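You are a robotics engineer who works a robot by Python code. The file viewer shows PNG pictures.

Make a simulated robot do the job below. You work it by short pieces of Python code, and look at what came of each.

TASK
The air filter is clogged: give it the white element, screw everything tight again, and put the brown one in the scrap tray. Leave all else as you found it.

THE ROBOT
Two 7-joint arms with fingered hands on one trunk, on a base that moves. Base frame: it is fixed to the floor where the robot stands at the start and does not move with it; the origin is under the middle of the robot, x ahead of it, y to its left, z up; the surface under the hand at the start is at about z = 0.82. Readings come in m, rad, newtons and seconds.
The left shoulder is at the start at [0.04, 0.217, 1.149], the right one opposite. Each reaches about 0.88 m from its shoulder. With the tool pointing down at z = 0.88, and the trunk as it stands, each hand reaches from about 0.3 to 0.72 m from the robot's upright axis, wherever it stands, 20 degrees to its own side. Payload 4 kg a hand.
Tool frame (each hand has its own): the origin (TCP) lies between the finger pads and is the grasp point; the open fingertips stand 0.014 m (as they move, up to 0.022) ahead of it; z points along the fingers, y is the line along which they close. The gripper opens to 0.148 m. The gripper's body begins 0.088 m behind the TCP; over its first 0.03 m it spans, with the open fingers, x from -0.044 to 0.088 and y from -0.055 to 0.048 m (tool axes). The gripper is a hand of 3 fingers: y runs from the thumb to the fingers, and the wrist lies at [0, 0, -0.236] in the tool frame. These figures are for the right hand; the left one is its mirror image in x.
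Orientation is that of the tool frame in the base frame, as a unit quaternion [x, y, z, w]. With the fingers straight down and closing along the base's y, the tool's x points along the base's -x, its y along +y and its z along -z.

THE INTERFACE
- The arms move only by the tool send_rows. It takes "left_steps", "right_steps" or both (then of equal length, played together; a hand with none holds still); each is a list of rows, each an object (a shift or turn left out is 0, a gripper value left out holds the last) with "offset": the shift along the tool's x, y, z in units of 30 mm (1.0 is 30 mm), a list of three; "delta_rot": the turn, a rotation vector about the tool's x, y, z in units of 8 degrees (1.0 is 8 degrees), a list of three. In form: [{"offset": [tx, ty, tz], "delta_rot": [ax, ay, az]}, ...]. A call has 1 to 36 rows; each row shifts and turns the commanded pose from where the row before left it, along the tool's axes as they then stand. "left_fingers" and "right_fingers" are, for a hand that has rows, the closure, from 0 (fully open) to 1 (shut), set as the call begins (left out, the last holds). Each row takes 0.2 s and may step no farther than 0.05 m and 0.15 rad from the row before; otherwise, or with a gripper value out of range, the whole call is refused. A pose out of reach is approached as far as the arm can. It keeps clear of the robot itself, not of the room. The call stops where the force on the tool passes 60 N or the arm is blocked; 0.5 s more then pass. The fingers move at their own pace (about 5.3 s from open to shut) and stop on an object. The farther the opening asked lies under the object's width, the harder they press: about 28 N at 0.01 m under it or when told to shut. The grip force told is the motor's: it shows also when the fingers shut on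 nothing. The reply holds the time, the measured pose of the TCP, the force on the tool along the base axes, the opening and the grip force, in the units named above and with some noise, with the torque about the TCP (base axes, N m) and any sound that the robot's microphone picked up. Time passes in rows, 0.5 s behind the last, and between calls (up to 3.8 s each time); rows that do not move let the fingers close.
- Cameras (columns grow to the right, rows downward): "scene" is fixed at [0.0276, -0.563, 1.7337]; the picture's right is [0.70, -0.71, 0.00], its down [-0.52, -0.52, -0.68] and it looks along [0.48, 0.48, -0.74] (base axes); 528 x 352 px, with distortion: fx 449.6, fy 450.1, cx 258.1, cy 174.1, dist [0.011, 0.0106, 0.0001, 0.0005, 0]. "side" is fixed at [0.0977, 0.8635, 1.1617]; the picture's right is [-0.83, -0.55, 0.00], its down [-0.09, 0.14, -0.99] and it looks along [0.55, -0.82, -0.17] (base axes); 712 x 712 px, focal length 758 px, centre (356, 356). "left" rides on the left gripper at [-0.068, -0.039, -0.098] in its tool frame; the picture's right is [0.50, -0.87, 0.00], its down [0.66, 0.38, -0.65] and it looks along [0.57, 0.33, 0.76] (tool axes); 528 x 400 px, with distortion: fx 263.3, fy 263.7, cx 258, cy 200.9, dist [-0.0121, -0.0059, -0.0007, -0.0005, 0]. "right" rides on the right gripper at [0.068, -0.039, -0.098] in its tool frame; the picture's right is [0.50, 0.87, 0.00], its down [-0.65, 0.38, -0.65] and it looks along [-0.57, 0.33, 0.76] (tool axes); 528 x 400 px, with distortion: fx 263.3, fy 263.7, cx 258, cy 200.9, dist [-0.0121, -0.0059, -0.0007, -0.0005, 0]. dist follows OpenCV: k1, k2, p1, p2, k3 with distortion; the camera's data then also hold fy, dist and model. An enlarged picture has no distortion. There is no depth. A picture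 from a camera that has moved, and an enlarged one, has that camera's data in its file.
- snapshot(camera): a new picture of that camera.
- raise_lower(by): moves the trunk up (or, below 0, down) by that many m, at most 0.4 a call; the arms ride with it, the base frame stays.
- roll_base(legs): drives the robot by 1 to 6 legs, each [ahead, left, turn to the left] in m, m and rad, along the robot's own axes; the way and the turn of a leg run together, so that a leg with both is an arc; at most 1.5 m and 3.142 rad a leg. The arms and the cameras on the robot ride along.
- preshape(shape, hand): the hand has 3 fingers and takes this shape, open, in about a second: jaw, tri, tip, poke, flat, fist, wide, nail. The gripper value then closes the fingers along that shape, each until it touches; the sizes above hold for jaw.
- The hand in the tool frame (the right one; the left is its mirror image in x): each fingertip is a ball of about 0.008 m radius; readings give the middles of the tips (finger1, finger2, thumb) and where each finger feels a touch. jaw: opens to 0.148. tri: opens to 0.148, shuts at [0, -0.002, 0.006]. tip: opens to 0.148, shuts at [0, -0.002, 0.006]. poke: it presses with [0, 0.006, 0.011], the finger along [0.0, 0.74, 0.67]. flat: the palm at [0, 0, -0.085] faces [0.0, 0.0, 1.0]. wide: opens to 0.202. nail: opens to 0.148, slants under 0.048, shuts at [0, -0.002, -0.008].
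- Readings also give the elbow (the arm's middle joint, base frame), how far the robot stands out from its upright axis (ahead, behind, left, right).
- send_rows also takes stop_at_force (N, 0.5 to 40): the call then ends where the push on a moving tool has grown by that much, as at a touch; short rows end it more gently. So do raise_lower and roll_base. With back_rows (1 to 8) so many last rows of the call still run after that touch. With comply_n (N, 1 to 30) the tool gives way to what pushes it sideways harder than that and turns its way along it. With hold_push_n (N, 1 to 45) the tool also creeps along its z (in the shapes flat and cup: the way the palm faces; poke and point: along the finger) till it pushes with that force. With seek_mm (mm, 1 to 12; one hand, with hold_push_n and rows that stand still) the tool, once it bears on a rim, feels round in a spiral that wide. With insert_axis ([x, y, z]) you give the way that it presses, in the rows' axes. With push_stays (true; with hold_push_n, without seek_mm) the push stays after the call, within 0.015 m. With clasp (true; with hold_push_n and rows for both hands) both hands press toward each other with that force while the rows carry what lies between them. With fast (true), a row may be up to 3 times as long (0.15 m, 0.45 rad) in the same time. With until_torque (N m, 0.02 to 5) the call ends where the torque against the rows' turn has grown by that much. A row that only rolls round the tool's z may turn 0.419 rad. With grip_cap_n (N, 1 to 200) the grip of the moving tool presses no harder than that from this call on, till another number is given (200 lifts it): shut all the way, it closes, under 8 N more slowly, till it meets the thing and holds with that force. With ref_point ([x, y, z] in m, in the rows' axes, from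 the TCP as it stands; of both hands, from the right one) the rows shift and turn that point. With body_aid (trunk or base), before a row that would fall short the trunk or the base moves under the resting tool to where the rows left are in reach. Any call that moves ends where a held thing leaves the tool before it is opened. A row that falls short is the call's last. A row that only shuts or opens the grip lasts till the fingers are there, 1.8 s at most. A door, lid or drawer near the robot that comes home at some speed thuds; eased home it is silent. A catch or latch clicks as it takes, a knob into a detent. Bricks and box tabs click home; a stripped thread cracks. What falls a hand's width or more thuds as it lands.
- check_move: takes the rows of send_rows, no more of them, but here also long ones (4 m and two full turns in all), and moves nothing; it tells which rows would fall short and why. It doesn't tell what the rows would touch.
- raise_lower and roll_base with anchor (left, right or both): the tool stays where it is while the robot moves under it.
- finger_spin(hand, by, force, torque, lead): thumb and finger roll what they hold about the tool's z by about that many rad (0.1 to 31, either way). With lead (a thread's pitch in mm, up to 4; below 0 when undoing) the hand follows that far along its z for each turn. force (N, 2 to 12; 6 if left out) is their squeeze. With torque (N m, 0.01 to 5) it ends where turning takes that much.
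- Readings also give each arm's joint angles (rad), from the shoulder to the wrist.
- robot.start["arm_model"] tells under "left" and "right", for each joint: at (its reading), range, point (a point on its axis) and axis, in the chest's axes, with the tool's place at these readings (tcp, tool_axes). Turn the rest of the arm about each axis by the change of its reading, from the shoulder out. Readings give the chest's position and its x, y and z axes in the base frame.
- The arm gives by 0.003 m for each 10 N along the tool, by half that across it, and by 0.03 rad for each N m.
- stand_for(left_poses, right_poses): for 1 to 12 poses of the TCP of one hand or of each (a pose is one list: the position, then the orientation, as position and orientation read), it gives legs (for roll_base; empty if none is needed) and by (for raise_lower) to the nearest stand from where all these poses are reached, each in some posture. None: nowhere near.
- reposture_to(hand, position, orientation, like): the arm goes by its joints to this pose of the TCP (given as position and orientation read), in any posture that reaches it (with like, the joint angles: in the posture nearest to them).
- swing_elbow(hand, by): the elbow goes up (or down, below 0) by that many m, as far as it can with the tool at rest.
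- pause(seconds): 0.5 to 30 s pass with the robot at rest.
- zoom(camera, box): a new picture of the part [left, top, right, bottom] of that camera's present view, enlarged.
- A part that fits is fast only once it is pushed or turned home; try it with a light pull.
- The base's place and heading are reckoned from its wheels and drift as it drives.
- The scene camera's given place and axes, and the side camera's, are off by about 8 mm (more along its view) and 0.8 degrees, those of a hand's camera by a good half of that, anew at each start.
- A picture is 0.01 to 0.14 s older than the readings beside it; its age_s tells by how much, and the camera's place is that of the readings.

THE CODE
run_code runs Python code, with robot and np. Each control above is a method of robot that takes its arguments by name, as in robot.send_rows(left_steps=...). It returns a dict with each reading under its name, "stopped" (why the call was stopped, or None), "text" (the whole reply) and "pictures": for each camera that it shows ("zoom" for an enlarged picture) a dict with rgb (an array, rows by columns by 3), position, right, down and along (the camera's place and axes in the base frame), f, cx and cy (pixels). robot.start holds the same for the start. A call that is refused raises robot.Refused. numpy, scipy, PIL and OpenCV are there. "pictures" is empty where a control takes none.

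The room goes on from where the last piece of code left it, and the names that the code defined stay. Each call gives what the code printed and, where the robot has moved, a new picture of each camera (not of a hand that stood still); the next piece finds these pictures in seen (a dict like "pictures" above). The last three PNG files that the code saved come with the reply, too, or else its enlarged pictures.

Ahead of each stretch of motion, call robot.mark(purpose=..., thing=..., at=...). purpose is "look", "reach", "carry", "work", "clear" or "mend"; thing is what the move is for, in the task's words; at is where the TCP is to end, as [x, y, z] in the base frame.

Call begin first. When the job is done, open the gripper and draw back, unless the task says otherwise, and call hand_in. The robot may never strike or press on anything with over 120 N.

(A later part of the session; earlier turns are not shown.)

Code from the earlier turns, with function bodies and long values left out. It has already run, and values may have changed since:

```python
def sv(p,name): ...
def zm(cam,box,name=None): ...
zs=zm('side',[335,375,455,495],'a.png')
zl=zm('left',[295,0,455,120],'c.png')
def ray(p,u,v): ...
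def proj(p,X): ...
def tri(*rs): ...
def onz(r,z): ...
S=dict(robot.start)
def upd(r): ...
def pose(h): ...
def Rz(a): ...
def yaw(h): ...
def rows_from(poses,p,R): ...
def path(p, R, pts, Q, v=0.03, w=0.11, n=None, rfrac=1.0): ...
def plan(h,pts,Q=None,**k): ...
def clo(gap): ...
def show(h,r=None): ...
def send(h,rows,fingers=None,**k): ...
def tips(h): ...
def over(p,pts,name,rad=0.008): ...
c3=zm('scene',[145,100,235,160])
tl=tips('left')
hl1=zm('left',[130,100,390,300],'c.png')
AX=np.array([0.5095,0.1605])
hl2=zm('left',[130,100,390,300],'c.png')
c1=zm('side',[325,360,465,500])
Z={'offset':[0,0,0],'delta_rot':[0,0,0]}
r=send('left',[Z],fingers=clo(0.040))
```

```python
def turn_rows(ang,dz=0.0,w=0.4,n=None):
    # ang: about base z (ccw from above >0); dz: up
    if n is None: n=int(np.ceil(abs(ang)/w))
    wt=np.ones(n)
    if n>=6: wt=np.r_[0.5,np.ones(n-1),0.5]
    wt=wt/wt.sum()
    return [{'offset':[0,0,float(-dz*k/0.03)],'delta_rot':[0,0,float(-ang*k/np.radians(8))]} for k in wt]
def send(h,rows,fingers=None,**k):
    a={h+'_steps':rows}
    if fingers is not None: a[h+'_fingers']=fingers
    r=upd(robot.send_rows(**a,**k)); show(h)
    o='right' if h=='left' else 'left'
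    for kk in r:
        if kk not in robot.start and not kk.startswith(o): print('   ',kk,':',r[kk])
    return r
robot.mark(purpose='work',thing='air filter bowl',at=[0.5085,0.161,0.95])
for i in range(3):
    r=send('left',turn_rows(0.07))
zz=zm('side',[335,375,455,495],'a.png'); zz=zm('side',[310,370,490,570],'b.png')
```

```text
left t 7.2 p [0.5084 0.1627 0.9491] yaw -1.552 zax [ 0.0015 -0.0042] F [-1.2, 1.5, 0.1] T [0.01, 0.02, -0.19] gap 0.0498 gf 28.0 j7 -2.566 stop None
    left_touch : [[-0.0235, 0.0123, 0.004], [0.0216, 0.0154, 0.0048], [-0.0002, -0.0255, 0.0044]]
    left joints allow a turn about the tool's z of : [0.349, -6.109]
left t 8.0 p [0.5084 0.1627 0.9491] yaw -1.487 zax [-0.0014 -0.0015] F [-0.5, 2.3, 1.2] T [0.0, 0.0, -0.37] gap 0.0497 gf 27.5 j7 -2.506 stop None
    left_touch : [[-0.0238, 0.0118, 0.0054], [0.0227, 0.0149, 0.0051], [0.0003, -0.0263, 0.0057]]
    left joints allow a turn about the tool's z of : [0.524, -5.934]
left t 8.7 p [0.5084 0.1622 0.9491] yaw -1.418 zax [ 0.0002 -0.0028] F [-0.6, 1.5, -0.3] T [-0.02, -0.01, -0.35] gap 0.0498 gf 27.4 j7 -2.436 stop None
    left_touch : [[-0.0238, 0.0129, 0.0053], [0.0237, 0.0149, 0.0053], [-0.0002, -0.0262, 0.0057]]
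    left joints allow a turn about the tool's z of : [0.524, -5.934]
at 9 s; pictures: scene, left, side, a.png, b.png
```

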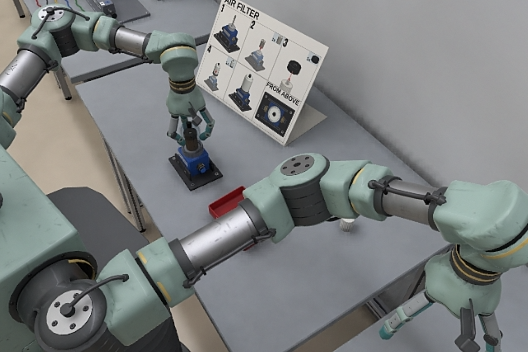

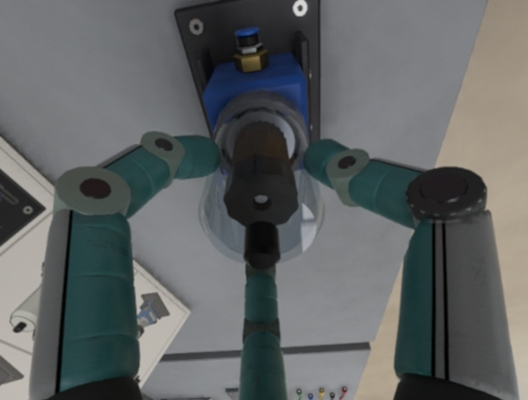

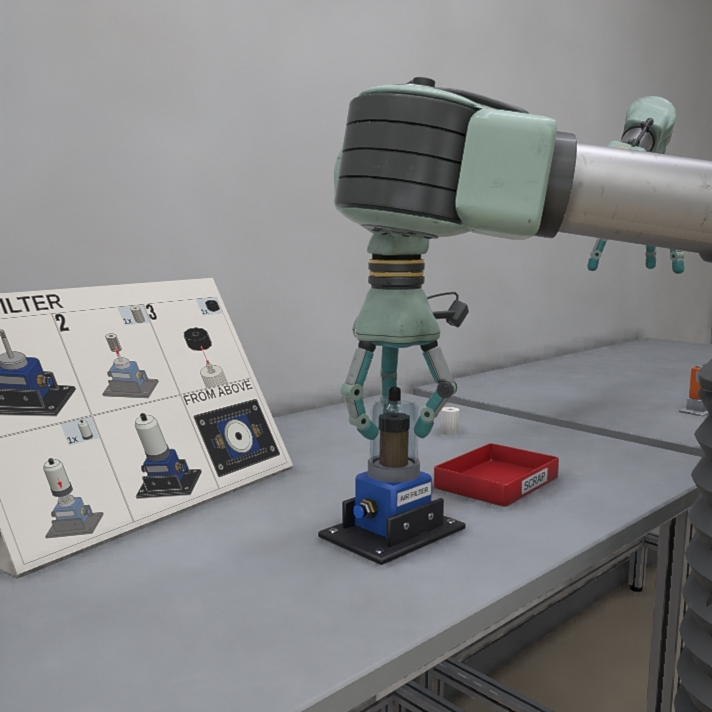

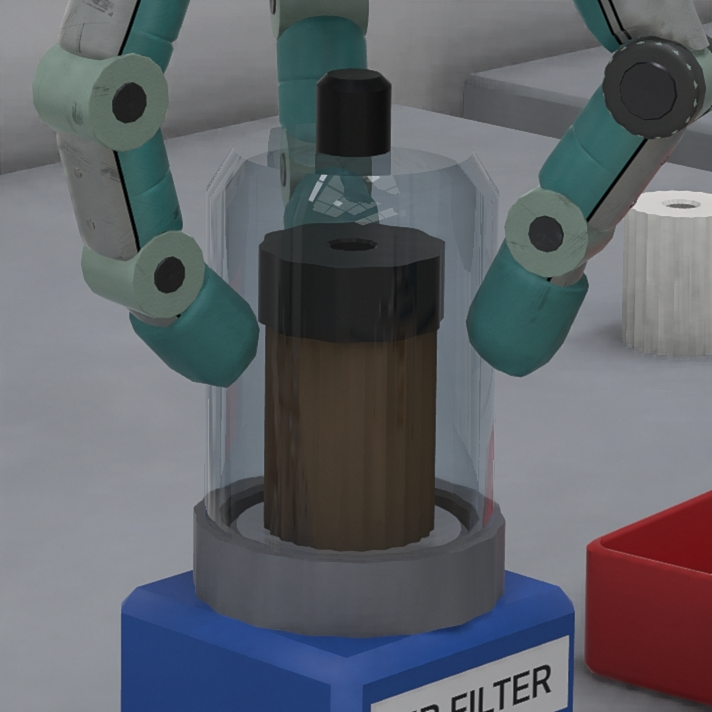

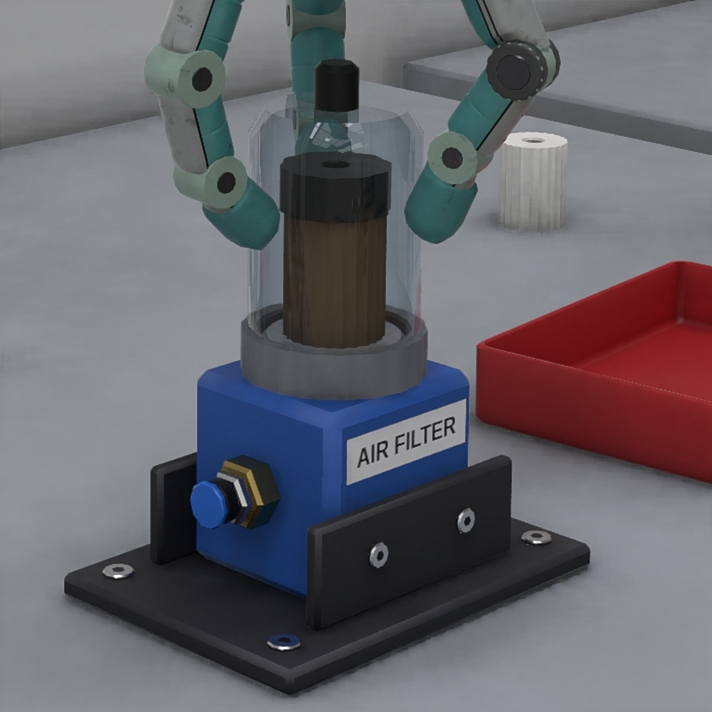

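```python
r=send('left',turn_rows(0.3,0.0001))
r=send('left',turn_rows(2.6,0.001)+[Z,Z])
zz=zm('side',[335,375,455,495],'a.png')
hl3=zm('left',[130,100,390,300],'c.png'); pl3=pose('left')
```

```text
left t 9.4 p [0.5089 0.1584 0.9491] yaw -1.107 zax [-0.0011 -0.0017] F [1.7, -2.5, 0.7] T [0.05, -0.02, -0.03] gap 0.05 gf 27.8 j7 -2.135 stop None
    left_touch : [[-0.0211, 0.0147, 0.0052], [0.0249, 0.0124, 0.0043], [0.0003, -0.0259, 0.0059]]
    left joints allow a turn about the tool's z of : [0.873, -5.585]
left t 11.5 p [0.5094 0.1641 0.9507] yaw 1.496 zax [0.0015 0.0014] F [1.8, 0.7, -0.5] T [0.03, -0.01, -0.04] gap 0.0499 gf 27.9 j7 0.284 stop None
    left_mean force : [2.72, 1.49, -0.45]
    left_touch : [[-0.0226, 0.0131, 0.0053], [0.0242, 0.0141, 0.0051], [0.0004, -0.0255, 0.0046]]
    left joints allow a turn about the tool's z of : [3.491, -2.967]
at 12 s; pictures: scene, left, side, a.png, c.png
```

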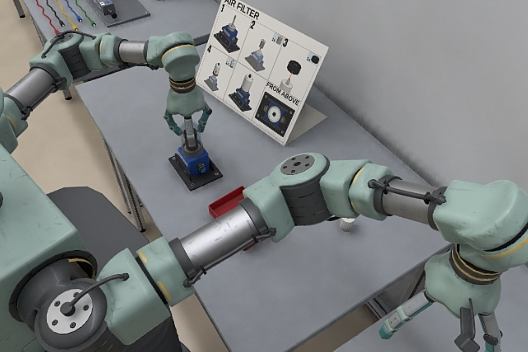

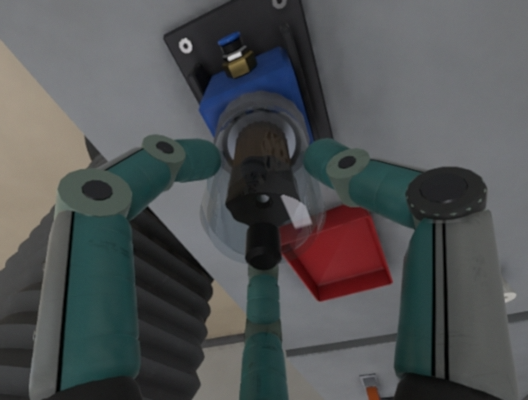

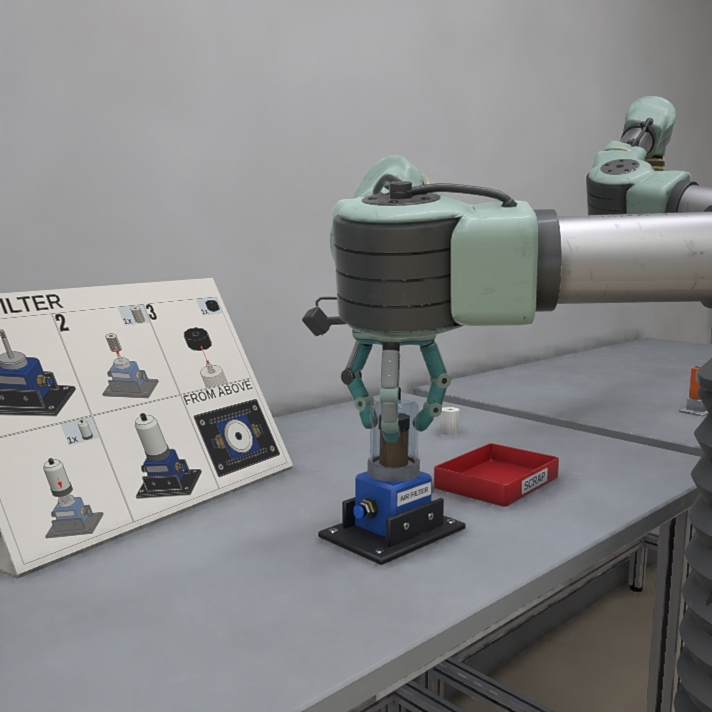

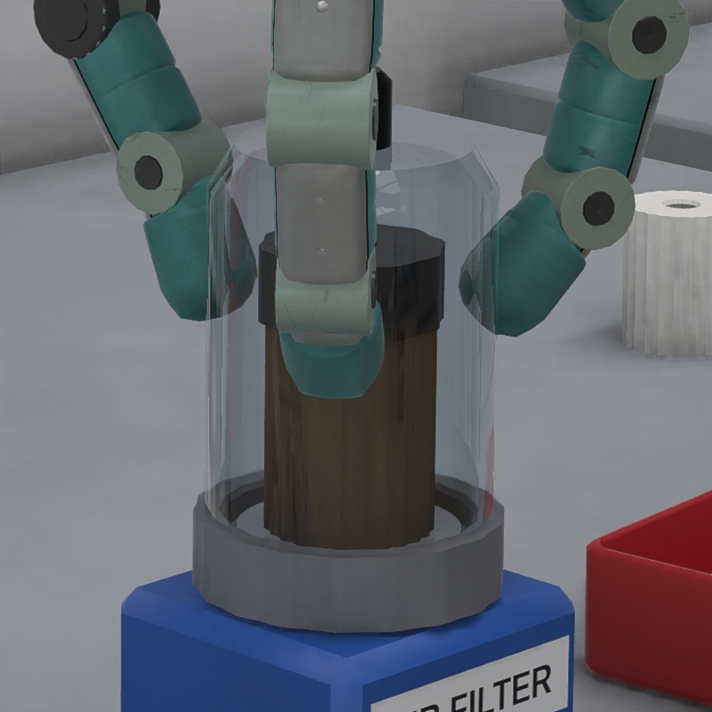

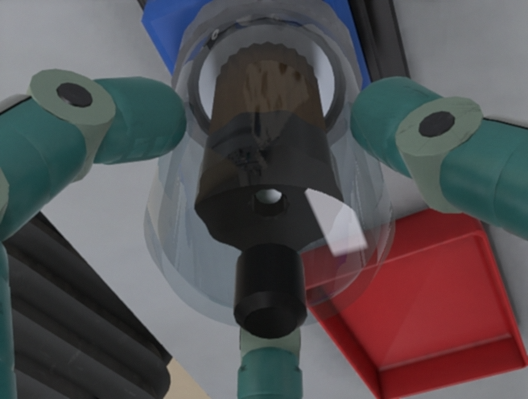

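```python
print('stud',tri(ray(hl2,270,193),ray(hl3,269,194)), S['left_joint angles'],S['left_elbow'])
r=send('left',turn_rows(2.6,0.0025)+[Z,Z])
print(S['left_joint angles'],S['left_elbow'],S['chest position'],S['robot x, y, heading'])
zz=zm('side',[335,375,455,495],'a.png')
hl4=zm('left',[130,100,390,300],'c.png'); pl4=pose('left')
```

```text
stud (array([0.5097, 0.1611, 0.9532]), [0.0026, 0.0026]) [1.513, 0.593, -1.354, 1.731, -2.367, 2.19, 0.284] [0.3591, 0.3971, 1.1394]
left t 13.9 p [0.5079 0.1606 0.9514] yaw -2.186 zax [-0.0062 -0.001 ] F [-4.4, 0.2, -4.4] T [0.01, -0.02, -0.02] gap 0.0497 gf 27.5 j7 2.742 stop None
    left_mean force : [-2.81, 0.8, -3.75]
    left_touch : [[-0.023, 0.0135, 0.0048], [0.0233, 0.0151, 0.0047], [0.0003, -0.0253, 0.0042]]
    left joints allow a turn about the tool's z of : [6.109, -0.349]
[1.414, 0.565, -1.194, 1.726, -2.567, 2.396, 2.742] [0.362, 0.3875, 1.1061] [0.0057, -0.0009, 1.1474] [-0.0017, -0.0011, 0.003]
at 14 s; pictures: scene, left, side, a.png, c.png
```

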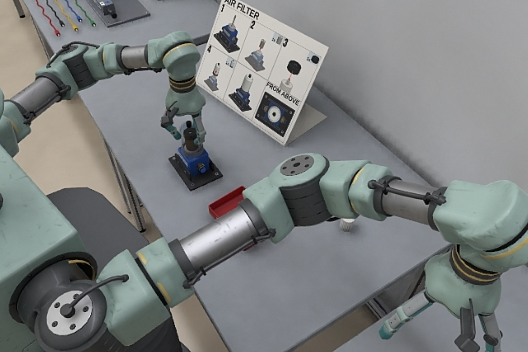

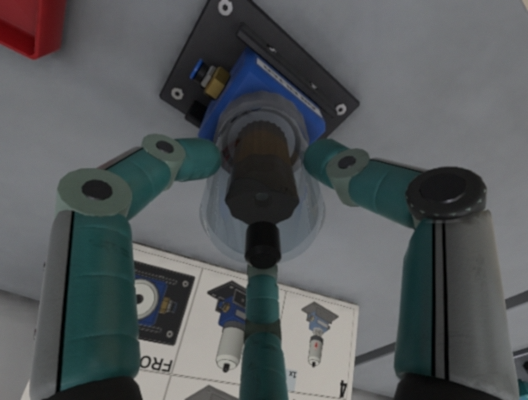

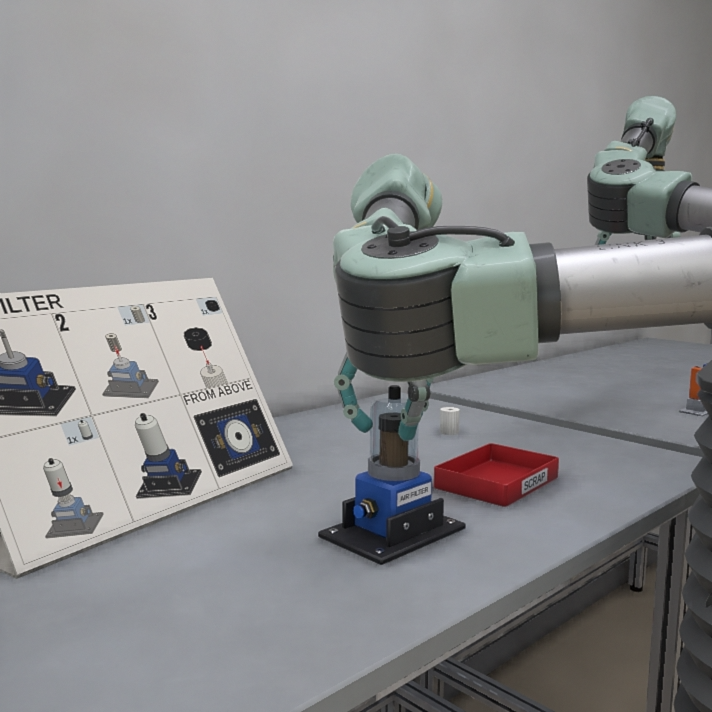

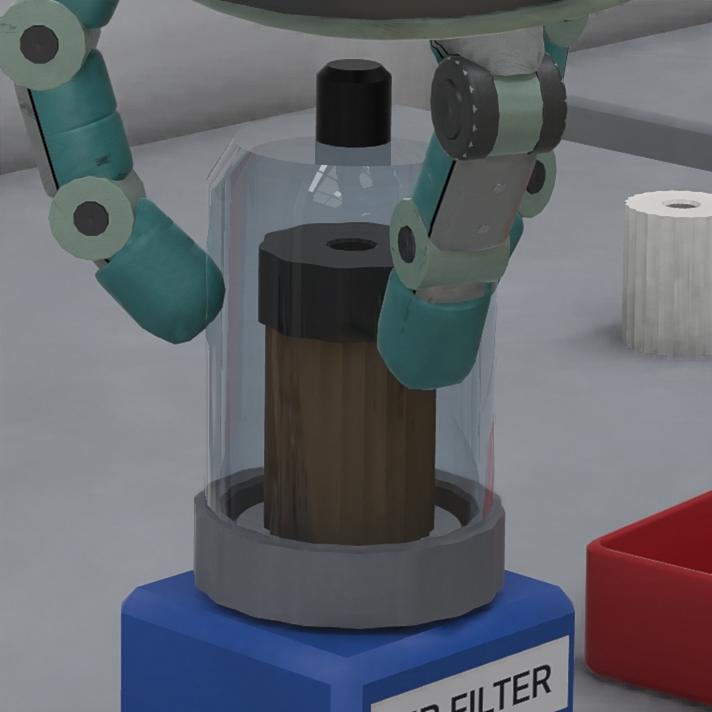

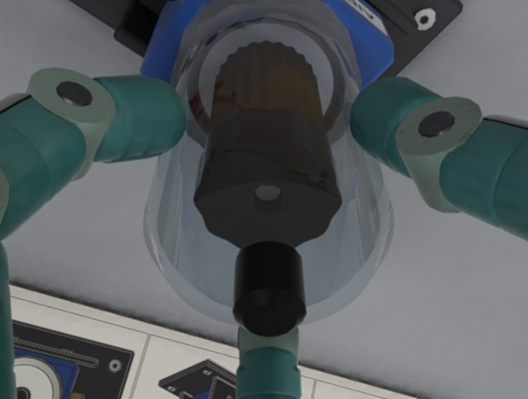

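```python
bowl_turn=5.71
r=send('left',[Z],fingers=clo(0.066))
r=send('left',turn_rows(-5.6,-0.0017))
r=send('left',[Z],fingers=clo(0.040))
r=send('left',turn_rows(5.6,0.0035)+[Z,Z]); bowl_turn+=5.6
print(S['left_joint angles'],S['left_elbow'],S['chest position'],S['robot x, y, heading'])
zz=zm('side',[335,375,455,495],'a.png')
```

```text
left t 15.6 p [0.5091 0.1617 0.9507] yaw -2.186 zax [-0.0062 -0.001 ] F [-0.9, 0.3, 0.0] T [-0.01, 0.02, 0.0] gap 0.0661 gf 0.1 j7 2.742 stop None
    left_mean force : [-0.03, 0.59, -0.5]
    left joints allow a turn about the tool's z of : [6.109, -0.349]
left t 19.1 p [0.5086 0.1607 0.955 ] yaw -1.513 zax [ 0.0001 -0.0028] F [0.9, -0.2, 0.2] T [0.03, 0.0, -0.04] gap 0.0653 gf 0.1 j7 -2.494 stop None
    left joints allow a turn about the tool's z of : [0.524, -6.109]
left t 20.1 p [0.5084 0.1605 0.9534] yaw -1.509 zax [0. 0.] F [-0.1, 0.5, 0.7] T [0.0, 0.01, 0.03] gap 0.0498 gf 27.2 j7 -2.489 stop None
    left_mean force : [0.13, -0.16, 0.0]
    left_touch : [[-0.0229, 0.0132, 0.0045], [0.0233, 0.0142, 0.0052], [0.0006, -0.0266, 0.0053]]
    left joints allow a turn about the tool's z of : [0.524, -6.109]
left t 23.9 p [0.5081 0.1615 0.9554] yaw -2.187 zax [ 0.0018 -0.0036] F [-1.0, 1.5, -0.1] T [0.04, 0.06, -0.08] gap 0.0498 gf 27.1 j7 2.763 stop None
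    left_mean force : [-1.3, 1.85, 0.14]
    left_touch : [[-0.0221, 0.0131, 0.0048], [0.0243, 0.0126, 0.0047], [0.0011, -0.0264, 0.0044]]
    left joints allow a turn about the tool's z of : [6.109, -0.524]
[1.426, 0.571, -1.21, 1.733, -2.541, 2.37, 2.763] [0.3605, 0.3919, 1.1138] [0.0061, -0.0012, 1.1497] [-0.0017, -0.0011, 0.003]
at 24 s; pictures: scene, left, side, a.png
```

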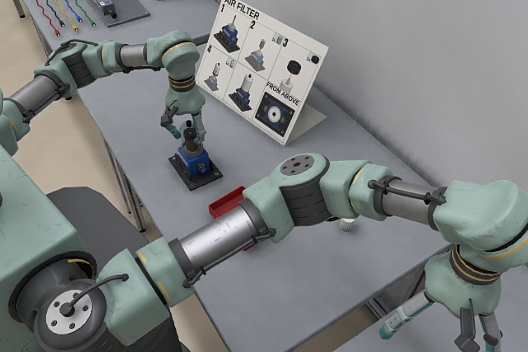

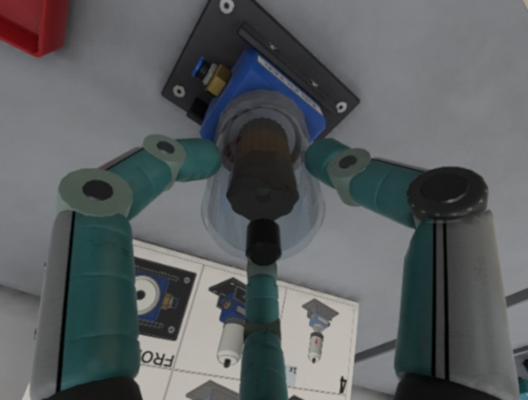

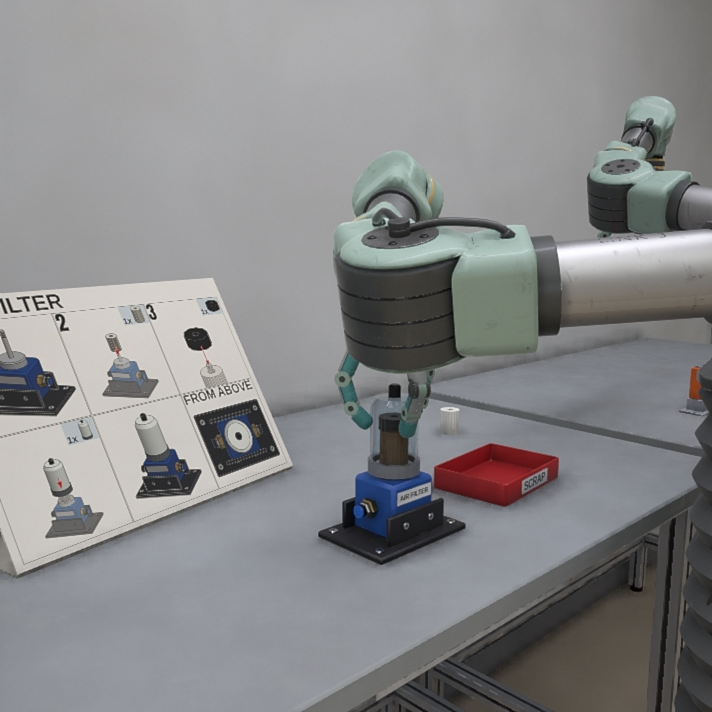

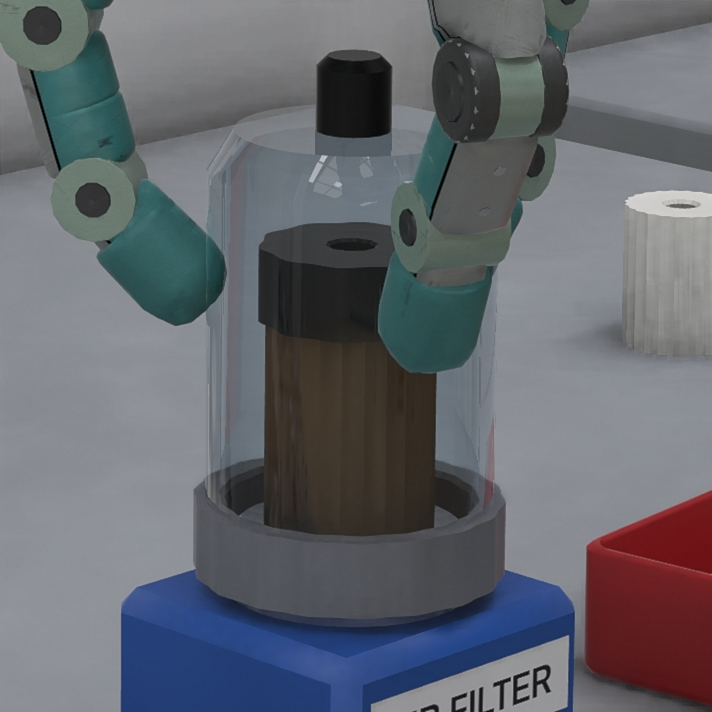

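```python
def up_rows(dz,n): return [{'offset':[0,0,float(-dz/n/0.03)]} for _ in range(n)]
r=send('left',up_rows(0.003,2)+[Z,Z],stop_at_force=5)
zz=zm('side',[335,375,455,495],'a.png')
```

```text
left t 25.0 p [0.508  0.1615 0.9554] yaw -2.190 zax [ 0.0009 -0.0018] F [-0.7, 1.7, 0.5] T [0.05, 0.03, -0.01] gap 0.0497 gf 27.3 j7 2.761 stop stopped in row 3 (left hand): the force on the tool changed by as much as was asked; the commanded pose now lies on the row's line, as far along as the tool got
    left_touch : [[-0.0223, 0.0132, 0.0054], [0.0248, 0.0124, 0.0045], [0.0017, -0.0263, 0.0052]]
    left joints allow a turn about the tool's z of : [6.109, -0.349]
    stopped in row 3 (left hand) : the force on the tool changed by as much as was asked; the commanded pose now lies on the row's line, as far along as the tool got
at 25 s; pictures: scene, side, a.png
```

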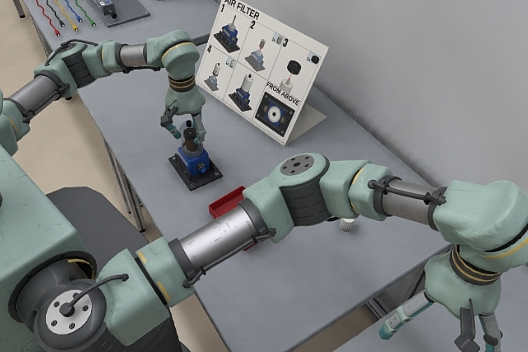

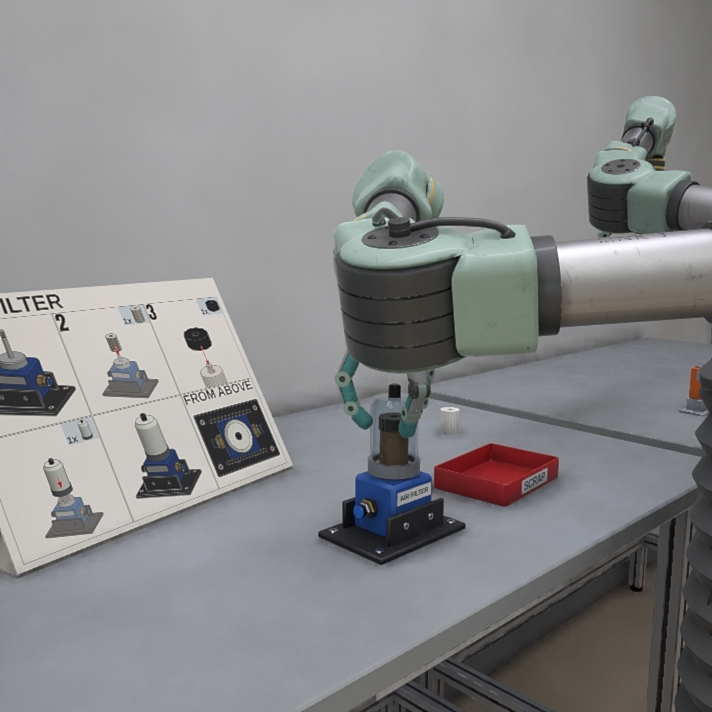

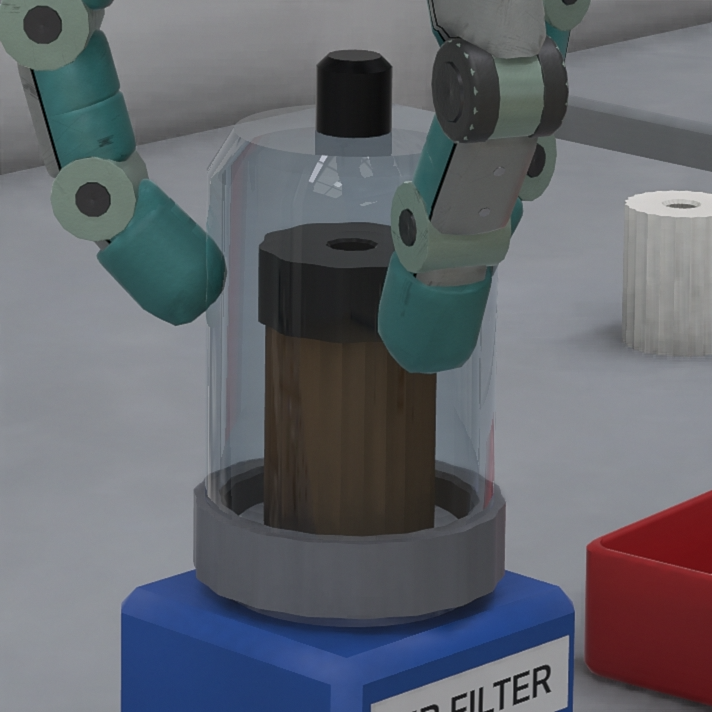

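```python
r=send('left',[Z],fingers=clo(0.066))
r=send('left',turn_rows(-5.6,-0.002))
r=send('left',[Z],fingers=clo(0.040))
r=send('left',turn_rows(2.8,0.004)+[Z,Z]); bowl_turn+=2.8
print(S['left_joint angles'],S['left_elbow'],S['chest position'],S['robot x, y, heading'])
zz=zm('side',[335,375,455,495],'a.png')
```

```text
left t 26.2 p [0.5072 0.1596 0.9552] yaw -2.190 zax [ 0.0018 -0.0036] F [-0.4, -0.6, 0.5] T [0.0, 0.03, 0.01] gap 0.066 gf 0.0 j7 2.763 stop None
    left_mean force : [-0.02, 0.65, -0.6]
    left joints allow a turn about the tool's z of : [6.109, -0.349]
left t 29.9 p [0.508  0.1629 0.9555] yaw -1.509 zax [ 0.0015 -0.0042] F [0.2, -0.4, 0.7] T [0.01, 0.04, -0.01] gap 0.0668 gf 0.1 j7 -2.485 stop None
    left joints allow a turn about the tool's z of : [0.524, -6.109]
left t 31.4 p [0.5083 0.1615 0.9531] yaw -1.510 zax [-0.0014 -0.0015] F [1.4, 1.4, -0.5] T [0.03, -0.03, -0.06] gap 0.0509 gf 28.1 j7 -2.485 stop None
    left_mean force : [0.19, 0.61, 0.08]
    left_touch : [[-0.0228, 0.0135, 0.0052], [0.0228, 0.0133, 0.0047], [-0.0007, -0.0264, 0.0048]]
    left joints allow a turn about the tool's z of : [0.524, -6.109]
left t 33.6 p [0.5085 0.1611 0.9554] yaw 1.300 zax [-0.0032 -0.0024] F [1.9, 1.2, -6.4] T [0.05, -0.07, -0.02] gap 0.0507 gf 28.4 j7 0.236 stop None
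    left_mean force : [1.44, 1.56, -7.24]
    left_touch : [[-0.0236, 0.013, 0.0047], [0.0232, 0.0131, 0.0055], [-0.0011, -0.027, 0.0056]]
    left joints allow a turn about the tool's z of : [3.316, -3.316]
[1.705, 0.604, -1.627, 1.731, -2.077, 1.911, 0.236] [0.356, 0.3979, 1.1891] [0.0076, 0.0002, 1.1484] [-0.0017, -0.0011, 0.003]
at 34 s; pictures: scene, left, side, a.png
```

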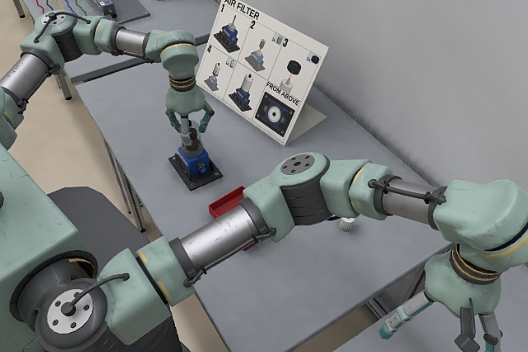

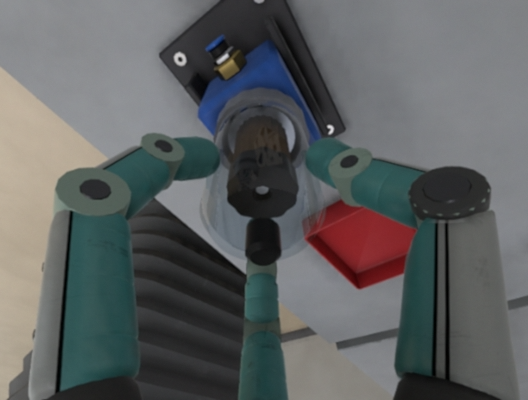

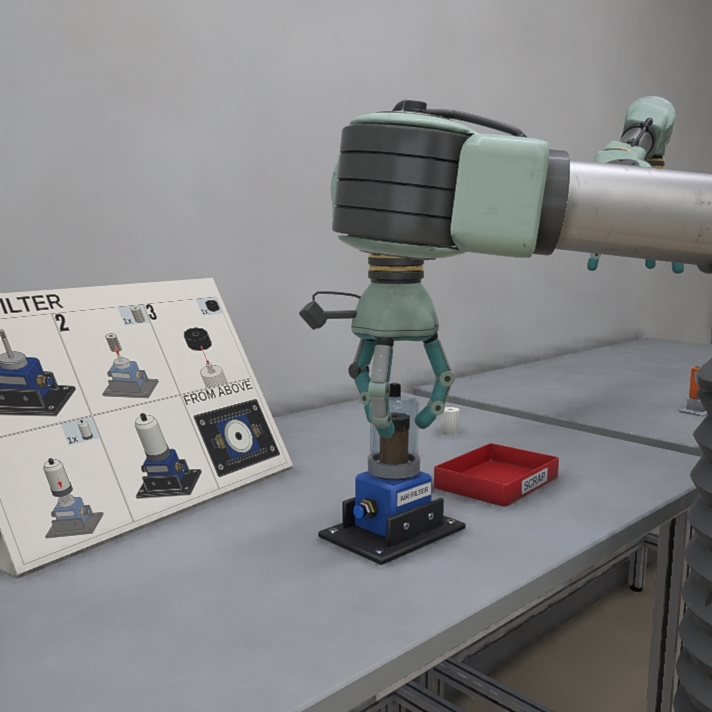

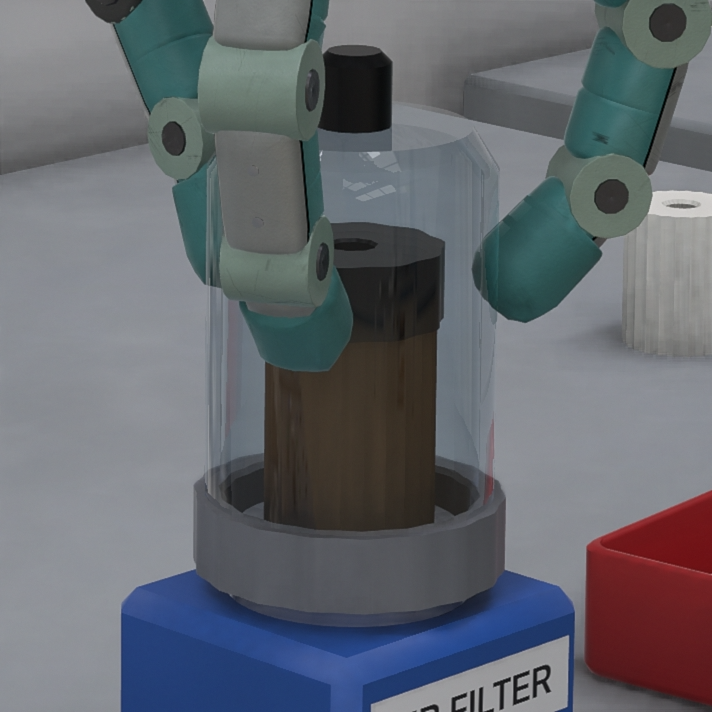

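```python
r=send('left',turn_rows(2.8,0.0009)+[Z,Z]); bowl_turn+=2.8
print(S['left_joint angles'],S['left_elbow'],S['chest position'],S['robot x, y, heading'])
zz=zm('side',[335,375,455,495],'a.png')
```

```text
left t 35.7 p [0.5085 0.1621 0.9545] yaw -2.186 zax [-0.0018 -0.0009] F [0.9, 1.7, -4.5] T [0.0, 0.02, -0.05] gap 0.0507 gf 28.3 j7 2.782 stop None
    left_mean force : [1.31, 2.21, -4.19]
    left_touch : [[-0.0237, 0.0131, 0.0052], [0.0229, 0.0135, 0.0045], [-0.0017, -0.0261, 0.0056]]
    left joints allow a turn about the tool's z of : [6.109, -0.349]
[1.445, 0.572, -1.23, 1.731, -2.517, 2.353, 2.782] [0.361, 0.3903, 1.1183] [0.0073, 0.0003, 1.1486] [-0.0017, -0.0011, 0.003]
at 36 s; pictures: scene, left, side, a.png
```

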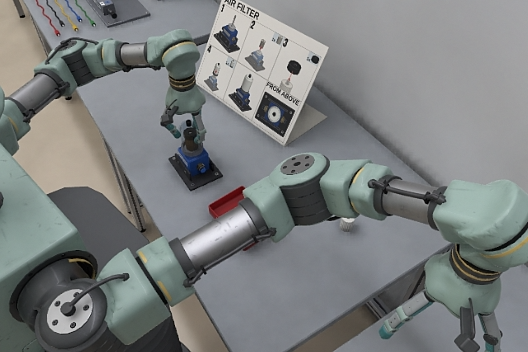

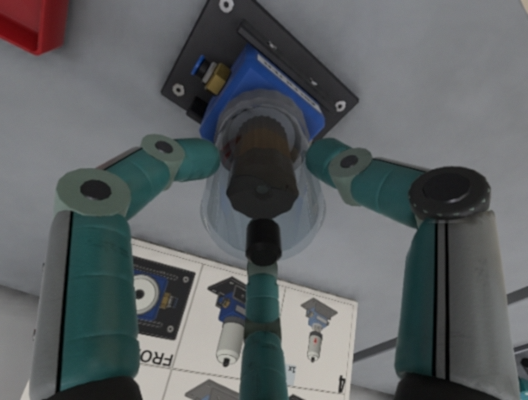

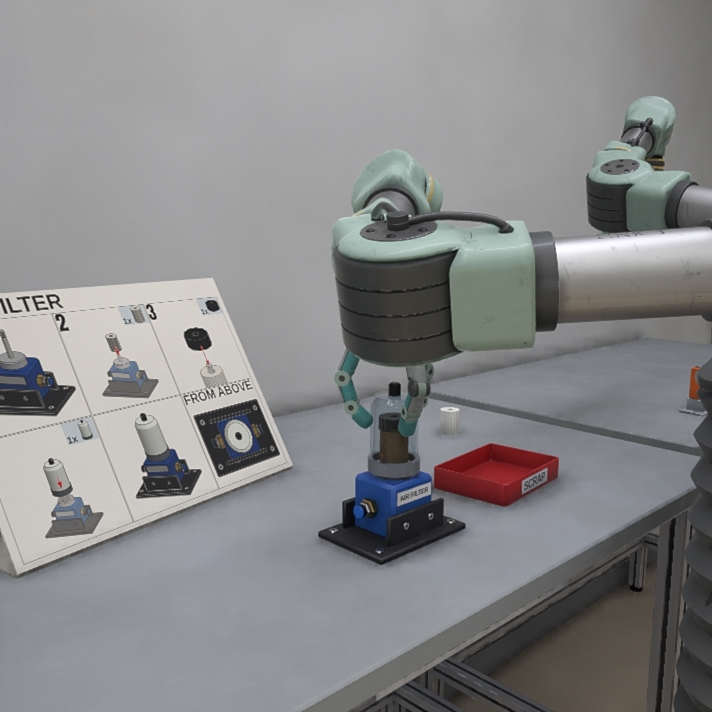

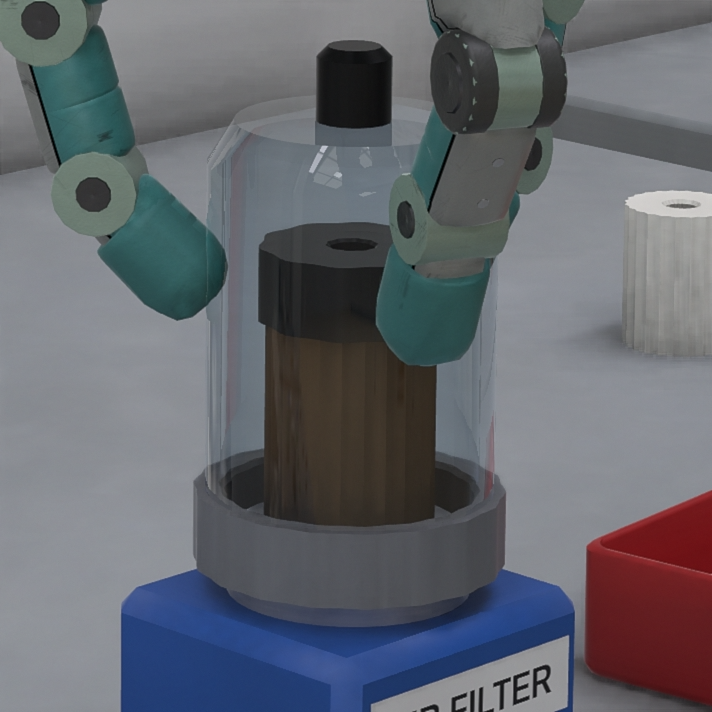

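```python
r=send('left',[Z],fingers=clo(0.066))
r=send('left',turn_rows(-5.6,-0.003))
r=send('left',[Z],fingers=clo(0.040))
r=send('left',turn_rows(2.8,0.0038)+[Z,Z]); bowl_turn+=2.8
print(S['left_joint angles'],S['left_elbow'],S['chest position'],S['robot x, y, heading'])
zz=zm('side',[335,375,455,495],'a.png')
```

```text
left t 38.0 p [0.5083 0.1613 0.9552] yaw -2.188 zax [ 0.0018 -0.0036] F [-0.7, -0.8, 0.5] T [0.0, -0.01, 0.0] gap 0.0663 gf 0.0 j7 2.777 stop None
    left_mean force : [0.15, 0.25, -1.05]
    left joints allow a turn about the tool's z of : [6.109, -0.349]
left t 41.5 p [0.5095 0.1599 0.9568] yaw -1.513 zax [-0.0014 -0.0015] F [0.1, 0.3, 0.0] T [-0.02, -0.02, 0.02] gap 0.0663 gf 0.0 j7 -2.485 stop None
    left joints allow a turn about the tool's z of : [0.524, -6.109]
left t 42.9 p [0.5084 0.1598 0.9554] yaw -1.510 zax [-0.0028 -0.0001] F [0.5, 1.9, -0.6] T [0.03, -0.05, -0.01] gap 0.0515 gf 28.0 j7 -2.482 stop None
    left_mean force : [0.43, 0.38, 0.19]
    left_touch : [[-0.0228, 0.0128, 0.0052], [0.0242, 0.0134, 0.0052], [0.0003, -0.0269, 0.0041]]
    left joints allow a turn about the tool's z of : [0.524, -6.109]
left t 45.7 p [0.5089 0.1616 0.9595] yaw 1.293 zax [0.0016 0.0012] F [-0.3, 0.0, 1.3] T [0.03, -0.02, 0.0] gap 0.0513 gf 28.5 j7 0.237 stop None
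    left_mean force : [0.24, 0.5, -0.18]
    left_touch : [[-0.0214, 0.0133, 0.0034], [0.0243, 0.0138, 0.0052], [0.0006, -0.0264, 0.004]]
    left joints allow a turn about the tool's z of : [3.316, -3.316]
[1.728, 0.602, -1.649, 1.73, -2.054, 1.895, 0.237] [0.3566, 0.3979, 1.1972] [0.0052, -0.0011, 1.1492] [-0.0017, -0.0011, 0.003]
at 46 s; pictures: scene, left, side, a.png
```

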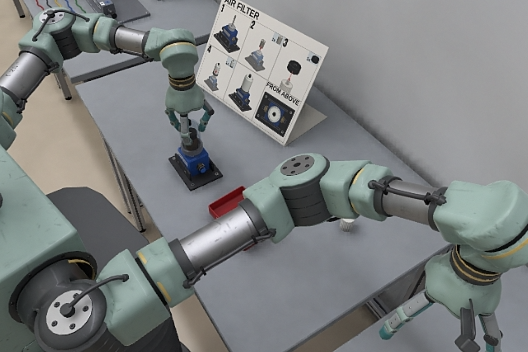

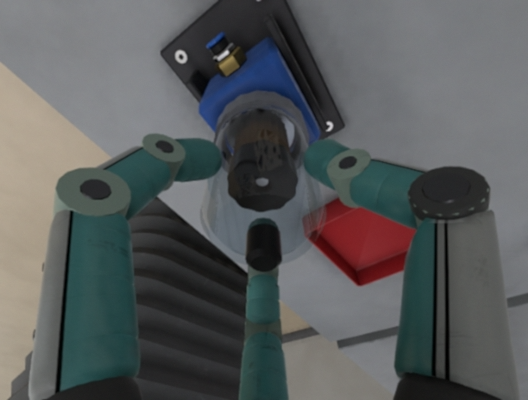

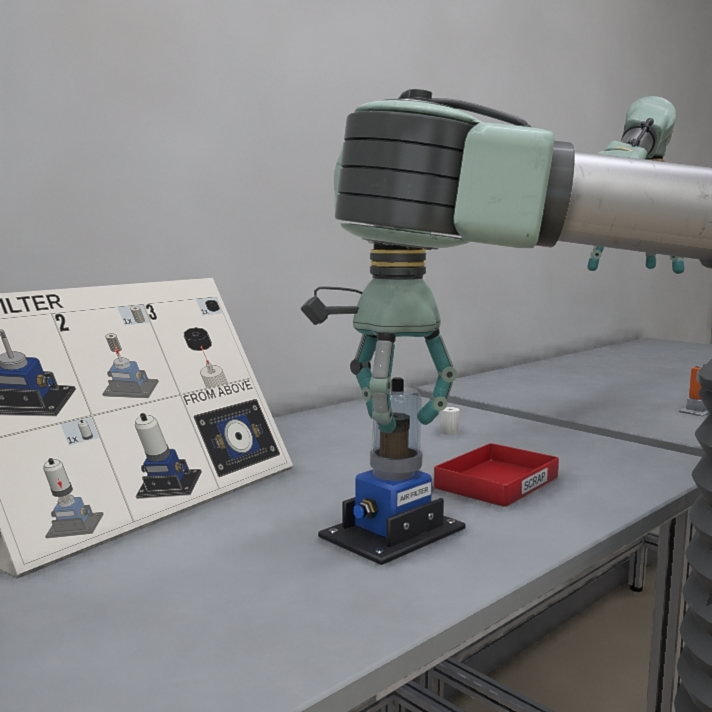

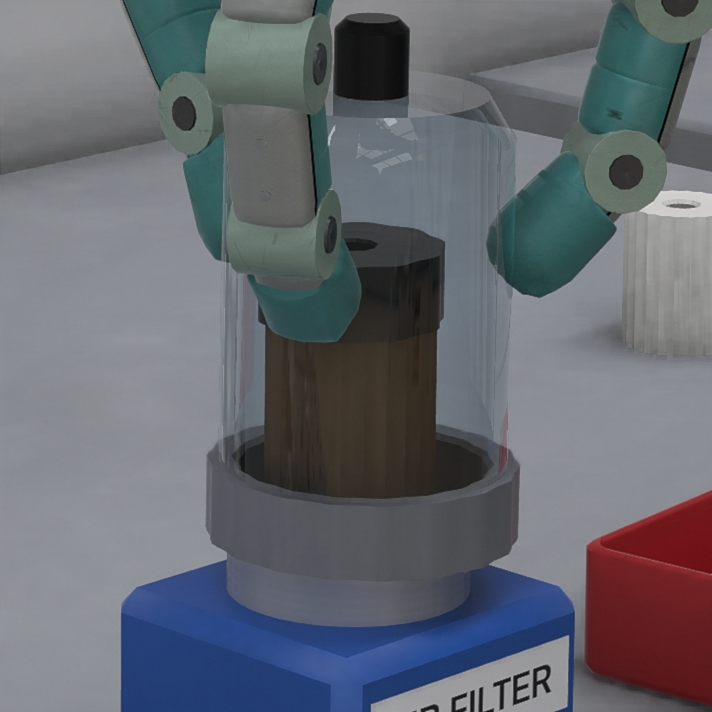

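```python
def zon(p,u,v,xy):
    o,d=ray(p,u,v); t=((np.array(xy)-o[:2])@d[:2])/(d[:2]@d[:2]); return o+t*d
print([zon(zs,*uv,[0.511,0.161]) for uv in [(354,75),(352,244),(348,587),(350,528)]])
AX=np.array([0.5097,0.1620])
BOWL=np.array([0.55,0.315])
robot.mark(purpose='carry',thing='air filter bowl',at=[*BOWL,0.88])
p,R=pose('left')
rows=plan('left',[[0.511,0.1628,0.965],[0.511,0.1628,1.035]],v=0.014)
r=send('left',rows)
zz=zm('side',[315,290,495,490],'a.png')
```

```text
[array([0.513 , 0.1622, 0.987 ]), array([0.5131, 0.1622, 0.9548]), array([0.5132, 0.1623, 0.8883]), array([0.513 , 0.1622, 0.8998])]
left t 47.7 p [0.5093 0.1625 1.0358] yaw 1.293 zax [0. 0.] F [-0.1, -0.4, -0.3] T [0.0, -0.01, 0.0] gap 0.0514 gf 27.4 j7 0.127 stop None
    left_touch : [[-0.0227, 0.0143, 0.0044], [0.0238, 0.0145, 0.005], [0.0003, -0.0261, 0.0039]]
    left joints allow a turn about the tool's z of : [3.142, -3.316]
at 48 s; pictures: scene, left, side, a.png
```

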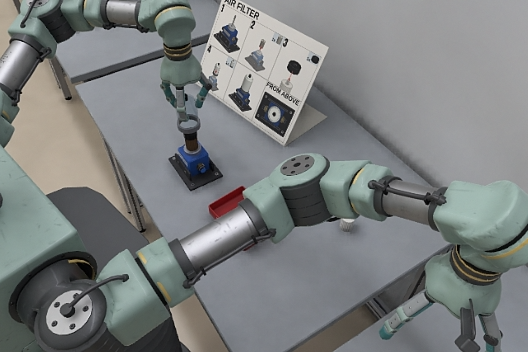

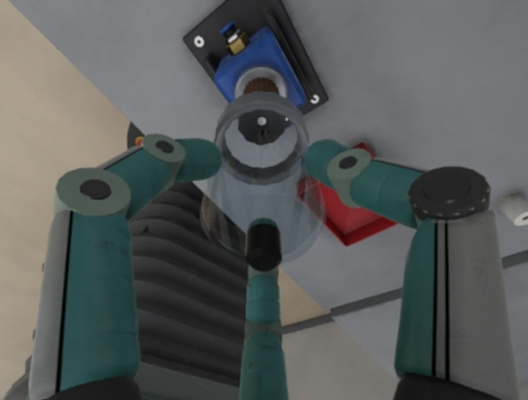

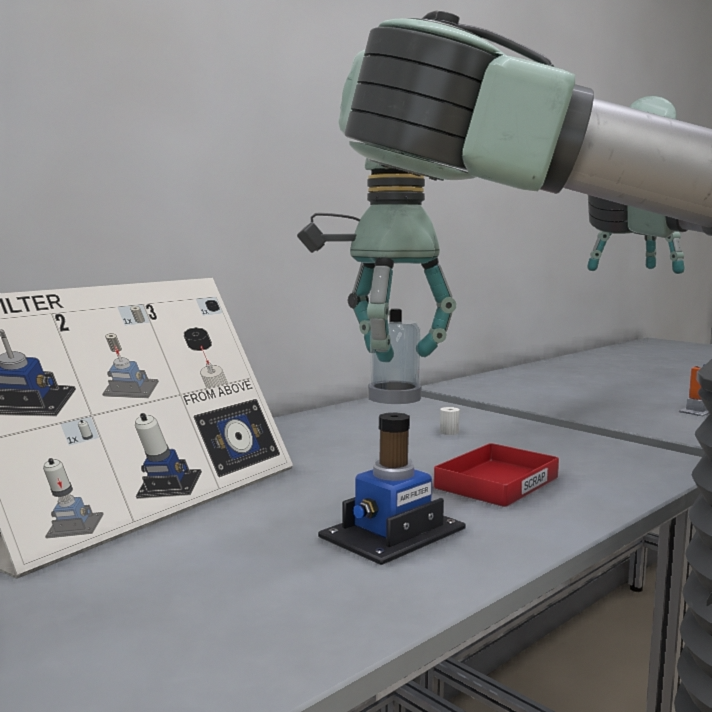

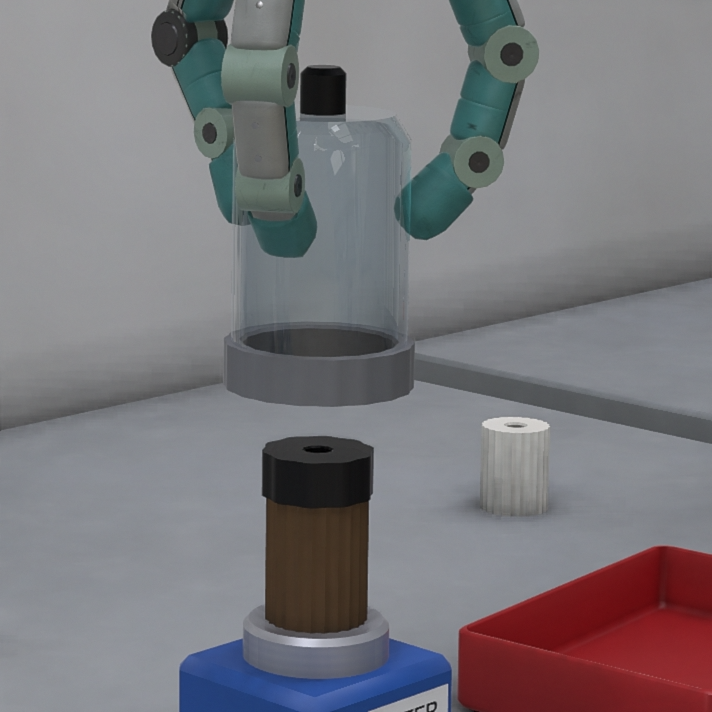

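```python
ref_nut=zm('side',[335,375,455,495],'a.png'); ref_nut_sc=zm('scene',[150,110,238,169],'b.png')
r=send('left',plan('left',[[*BOWL,1.045],[*BOWL,0.893]],Rz(0.0)))
r=send('left',up_rows(-0.024,8),stop_at_force=3)
```

```text
left t 51.3 p [0.5507 0.3159 0.8912] yaw 0.000 zax [ 0.002 -0.004] F [0.4, 0.7, -0.7] T [-0.01, 0.04, -0.02] gap 0.0514 gf 27.8 j7 -1.4 stop None
    left_touch : [[-0.0221, 0.0144, 0.0034], [0.0245, 0.0141, 0.0054], [0.0001, -0.0256, 0.0046]]
    left joints allow a turn about the tool's z of : [1.571, -4.887]
left t 53.1 p [0.5506 0.3146 0.8803] yaw 0.002 zax [ 0.    -0.004] F [-0.3, 0.7, 0.6] T [0.03, 0.01, 0.01] gap 0.0514 gf 28.2 j7 -1.384 stop stopped in row 7 (left hand): the force on the tool changed by as much as was asked; the commanded pose now lies on the row's line, as far along as the tool got
    left_touch : [[-0.0226, 0.0139, 0.0042], [0.0241, 0.014, 0.0049], [0.0003, -0.0256, 0.004]]
    left joints allow a turn about the tool's z of : [1.571, -4.887]
    stopped in row 7 (left hand) : the force on the tool changed by as much as was asked; the commanded pose now lies on the row's line, as far along as the tool got
at 53 s; pictures: scene, left, side, a.png, b.png
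```

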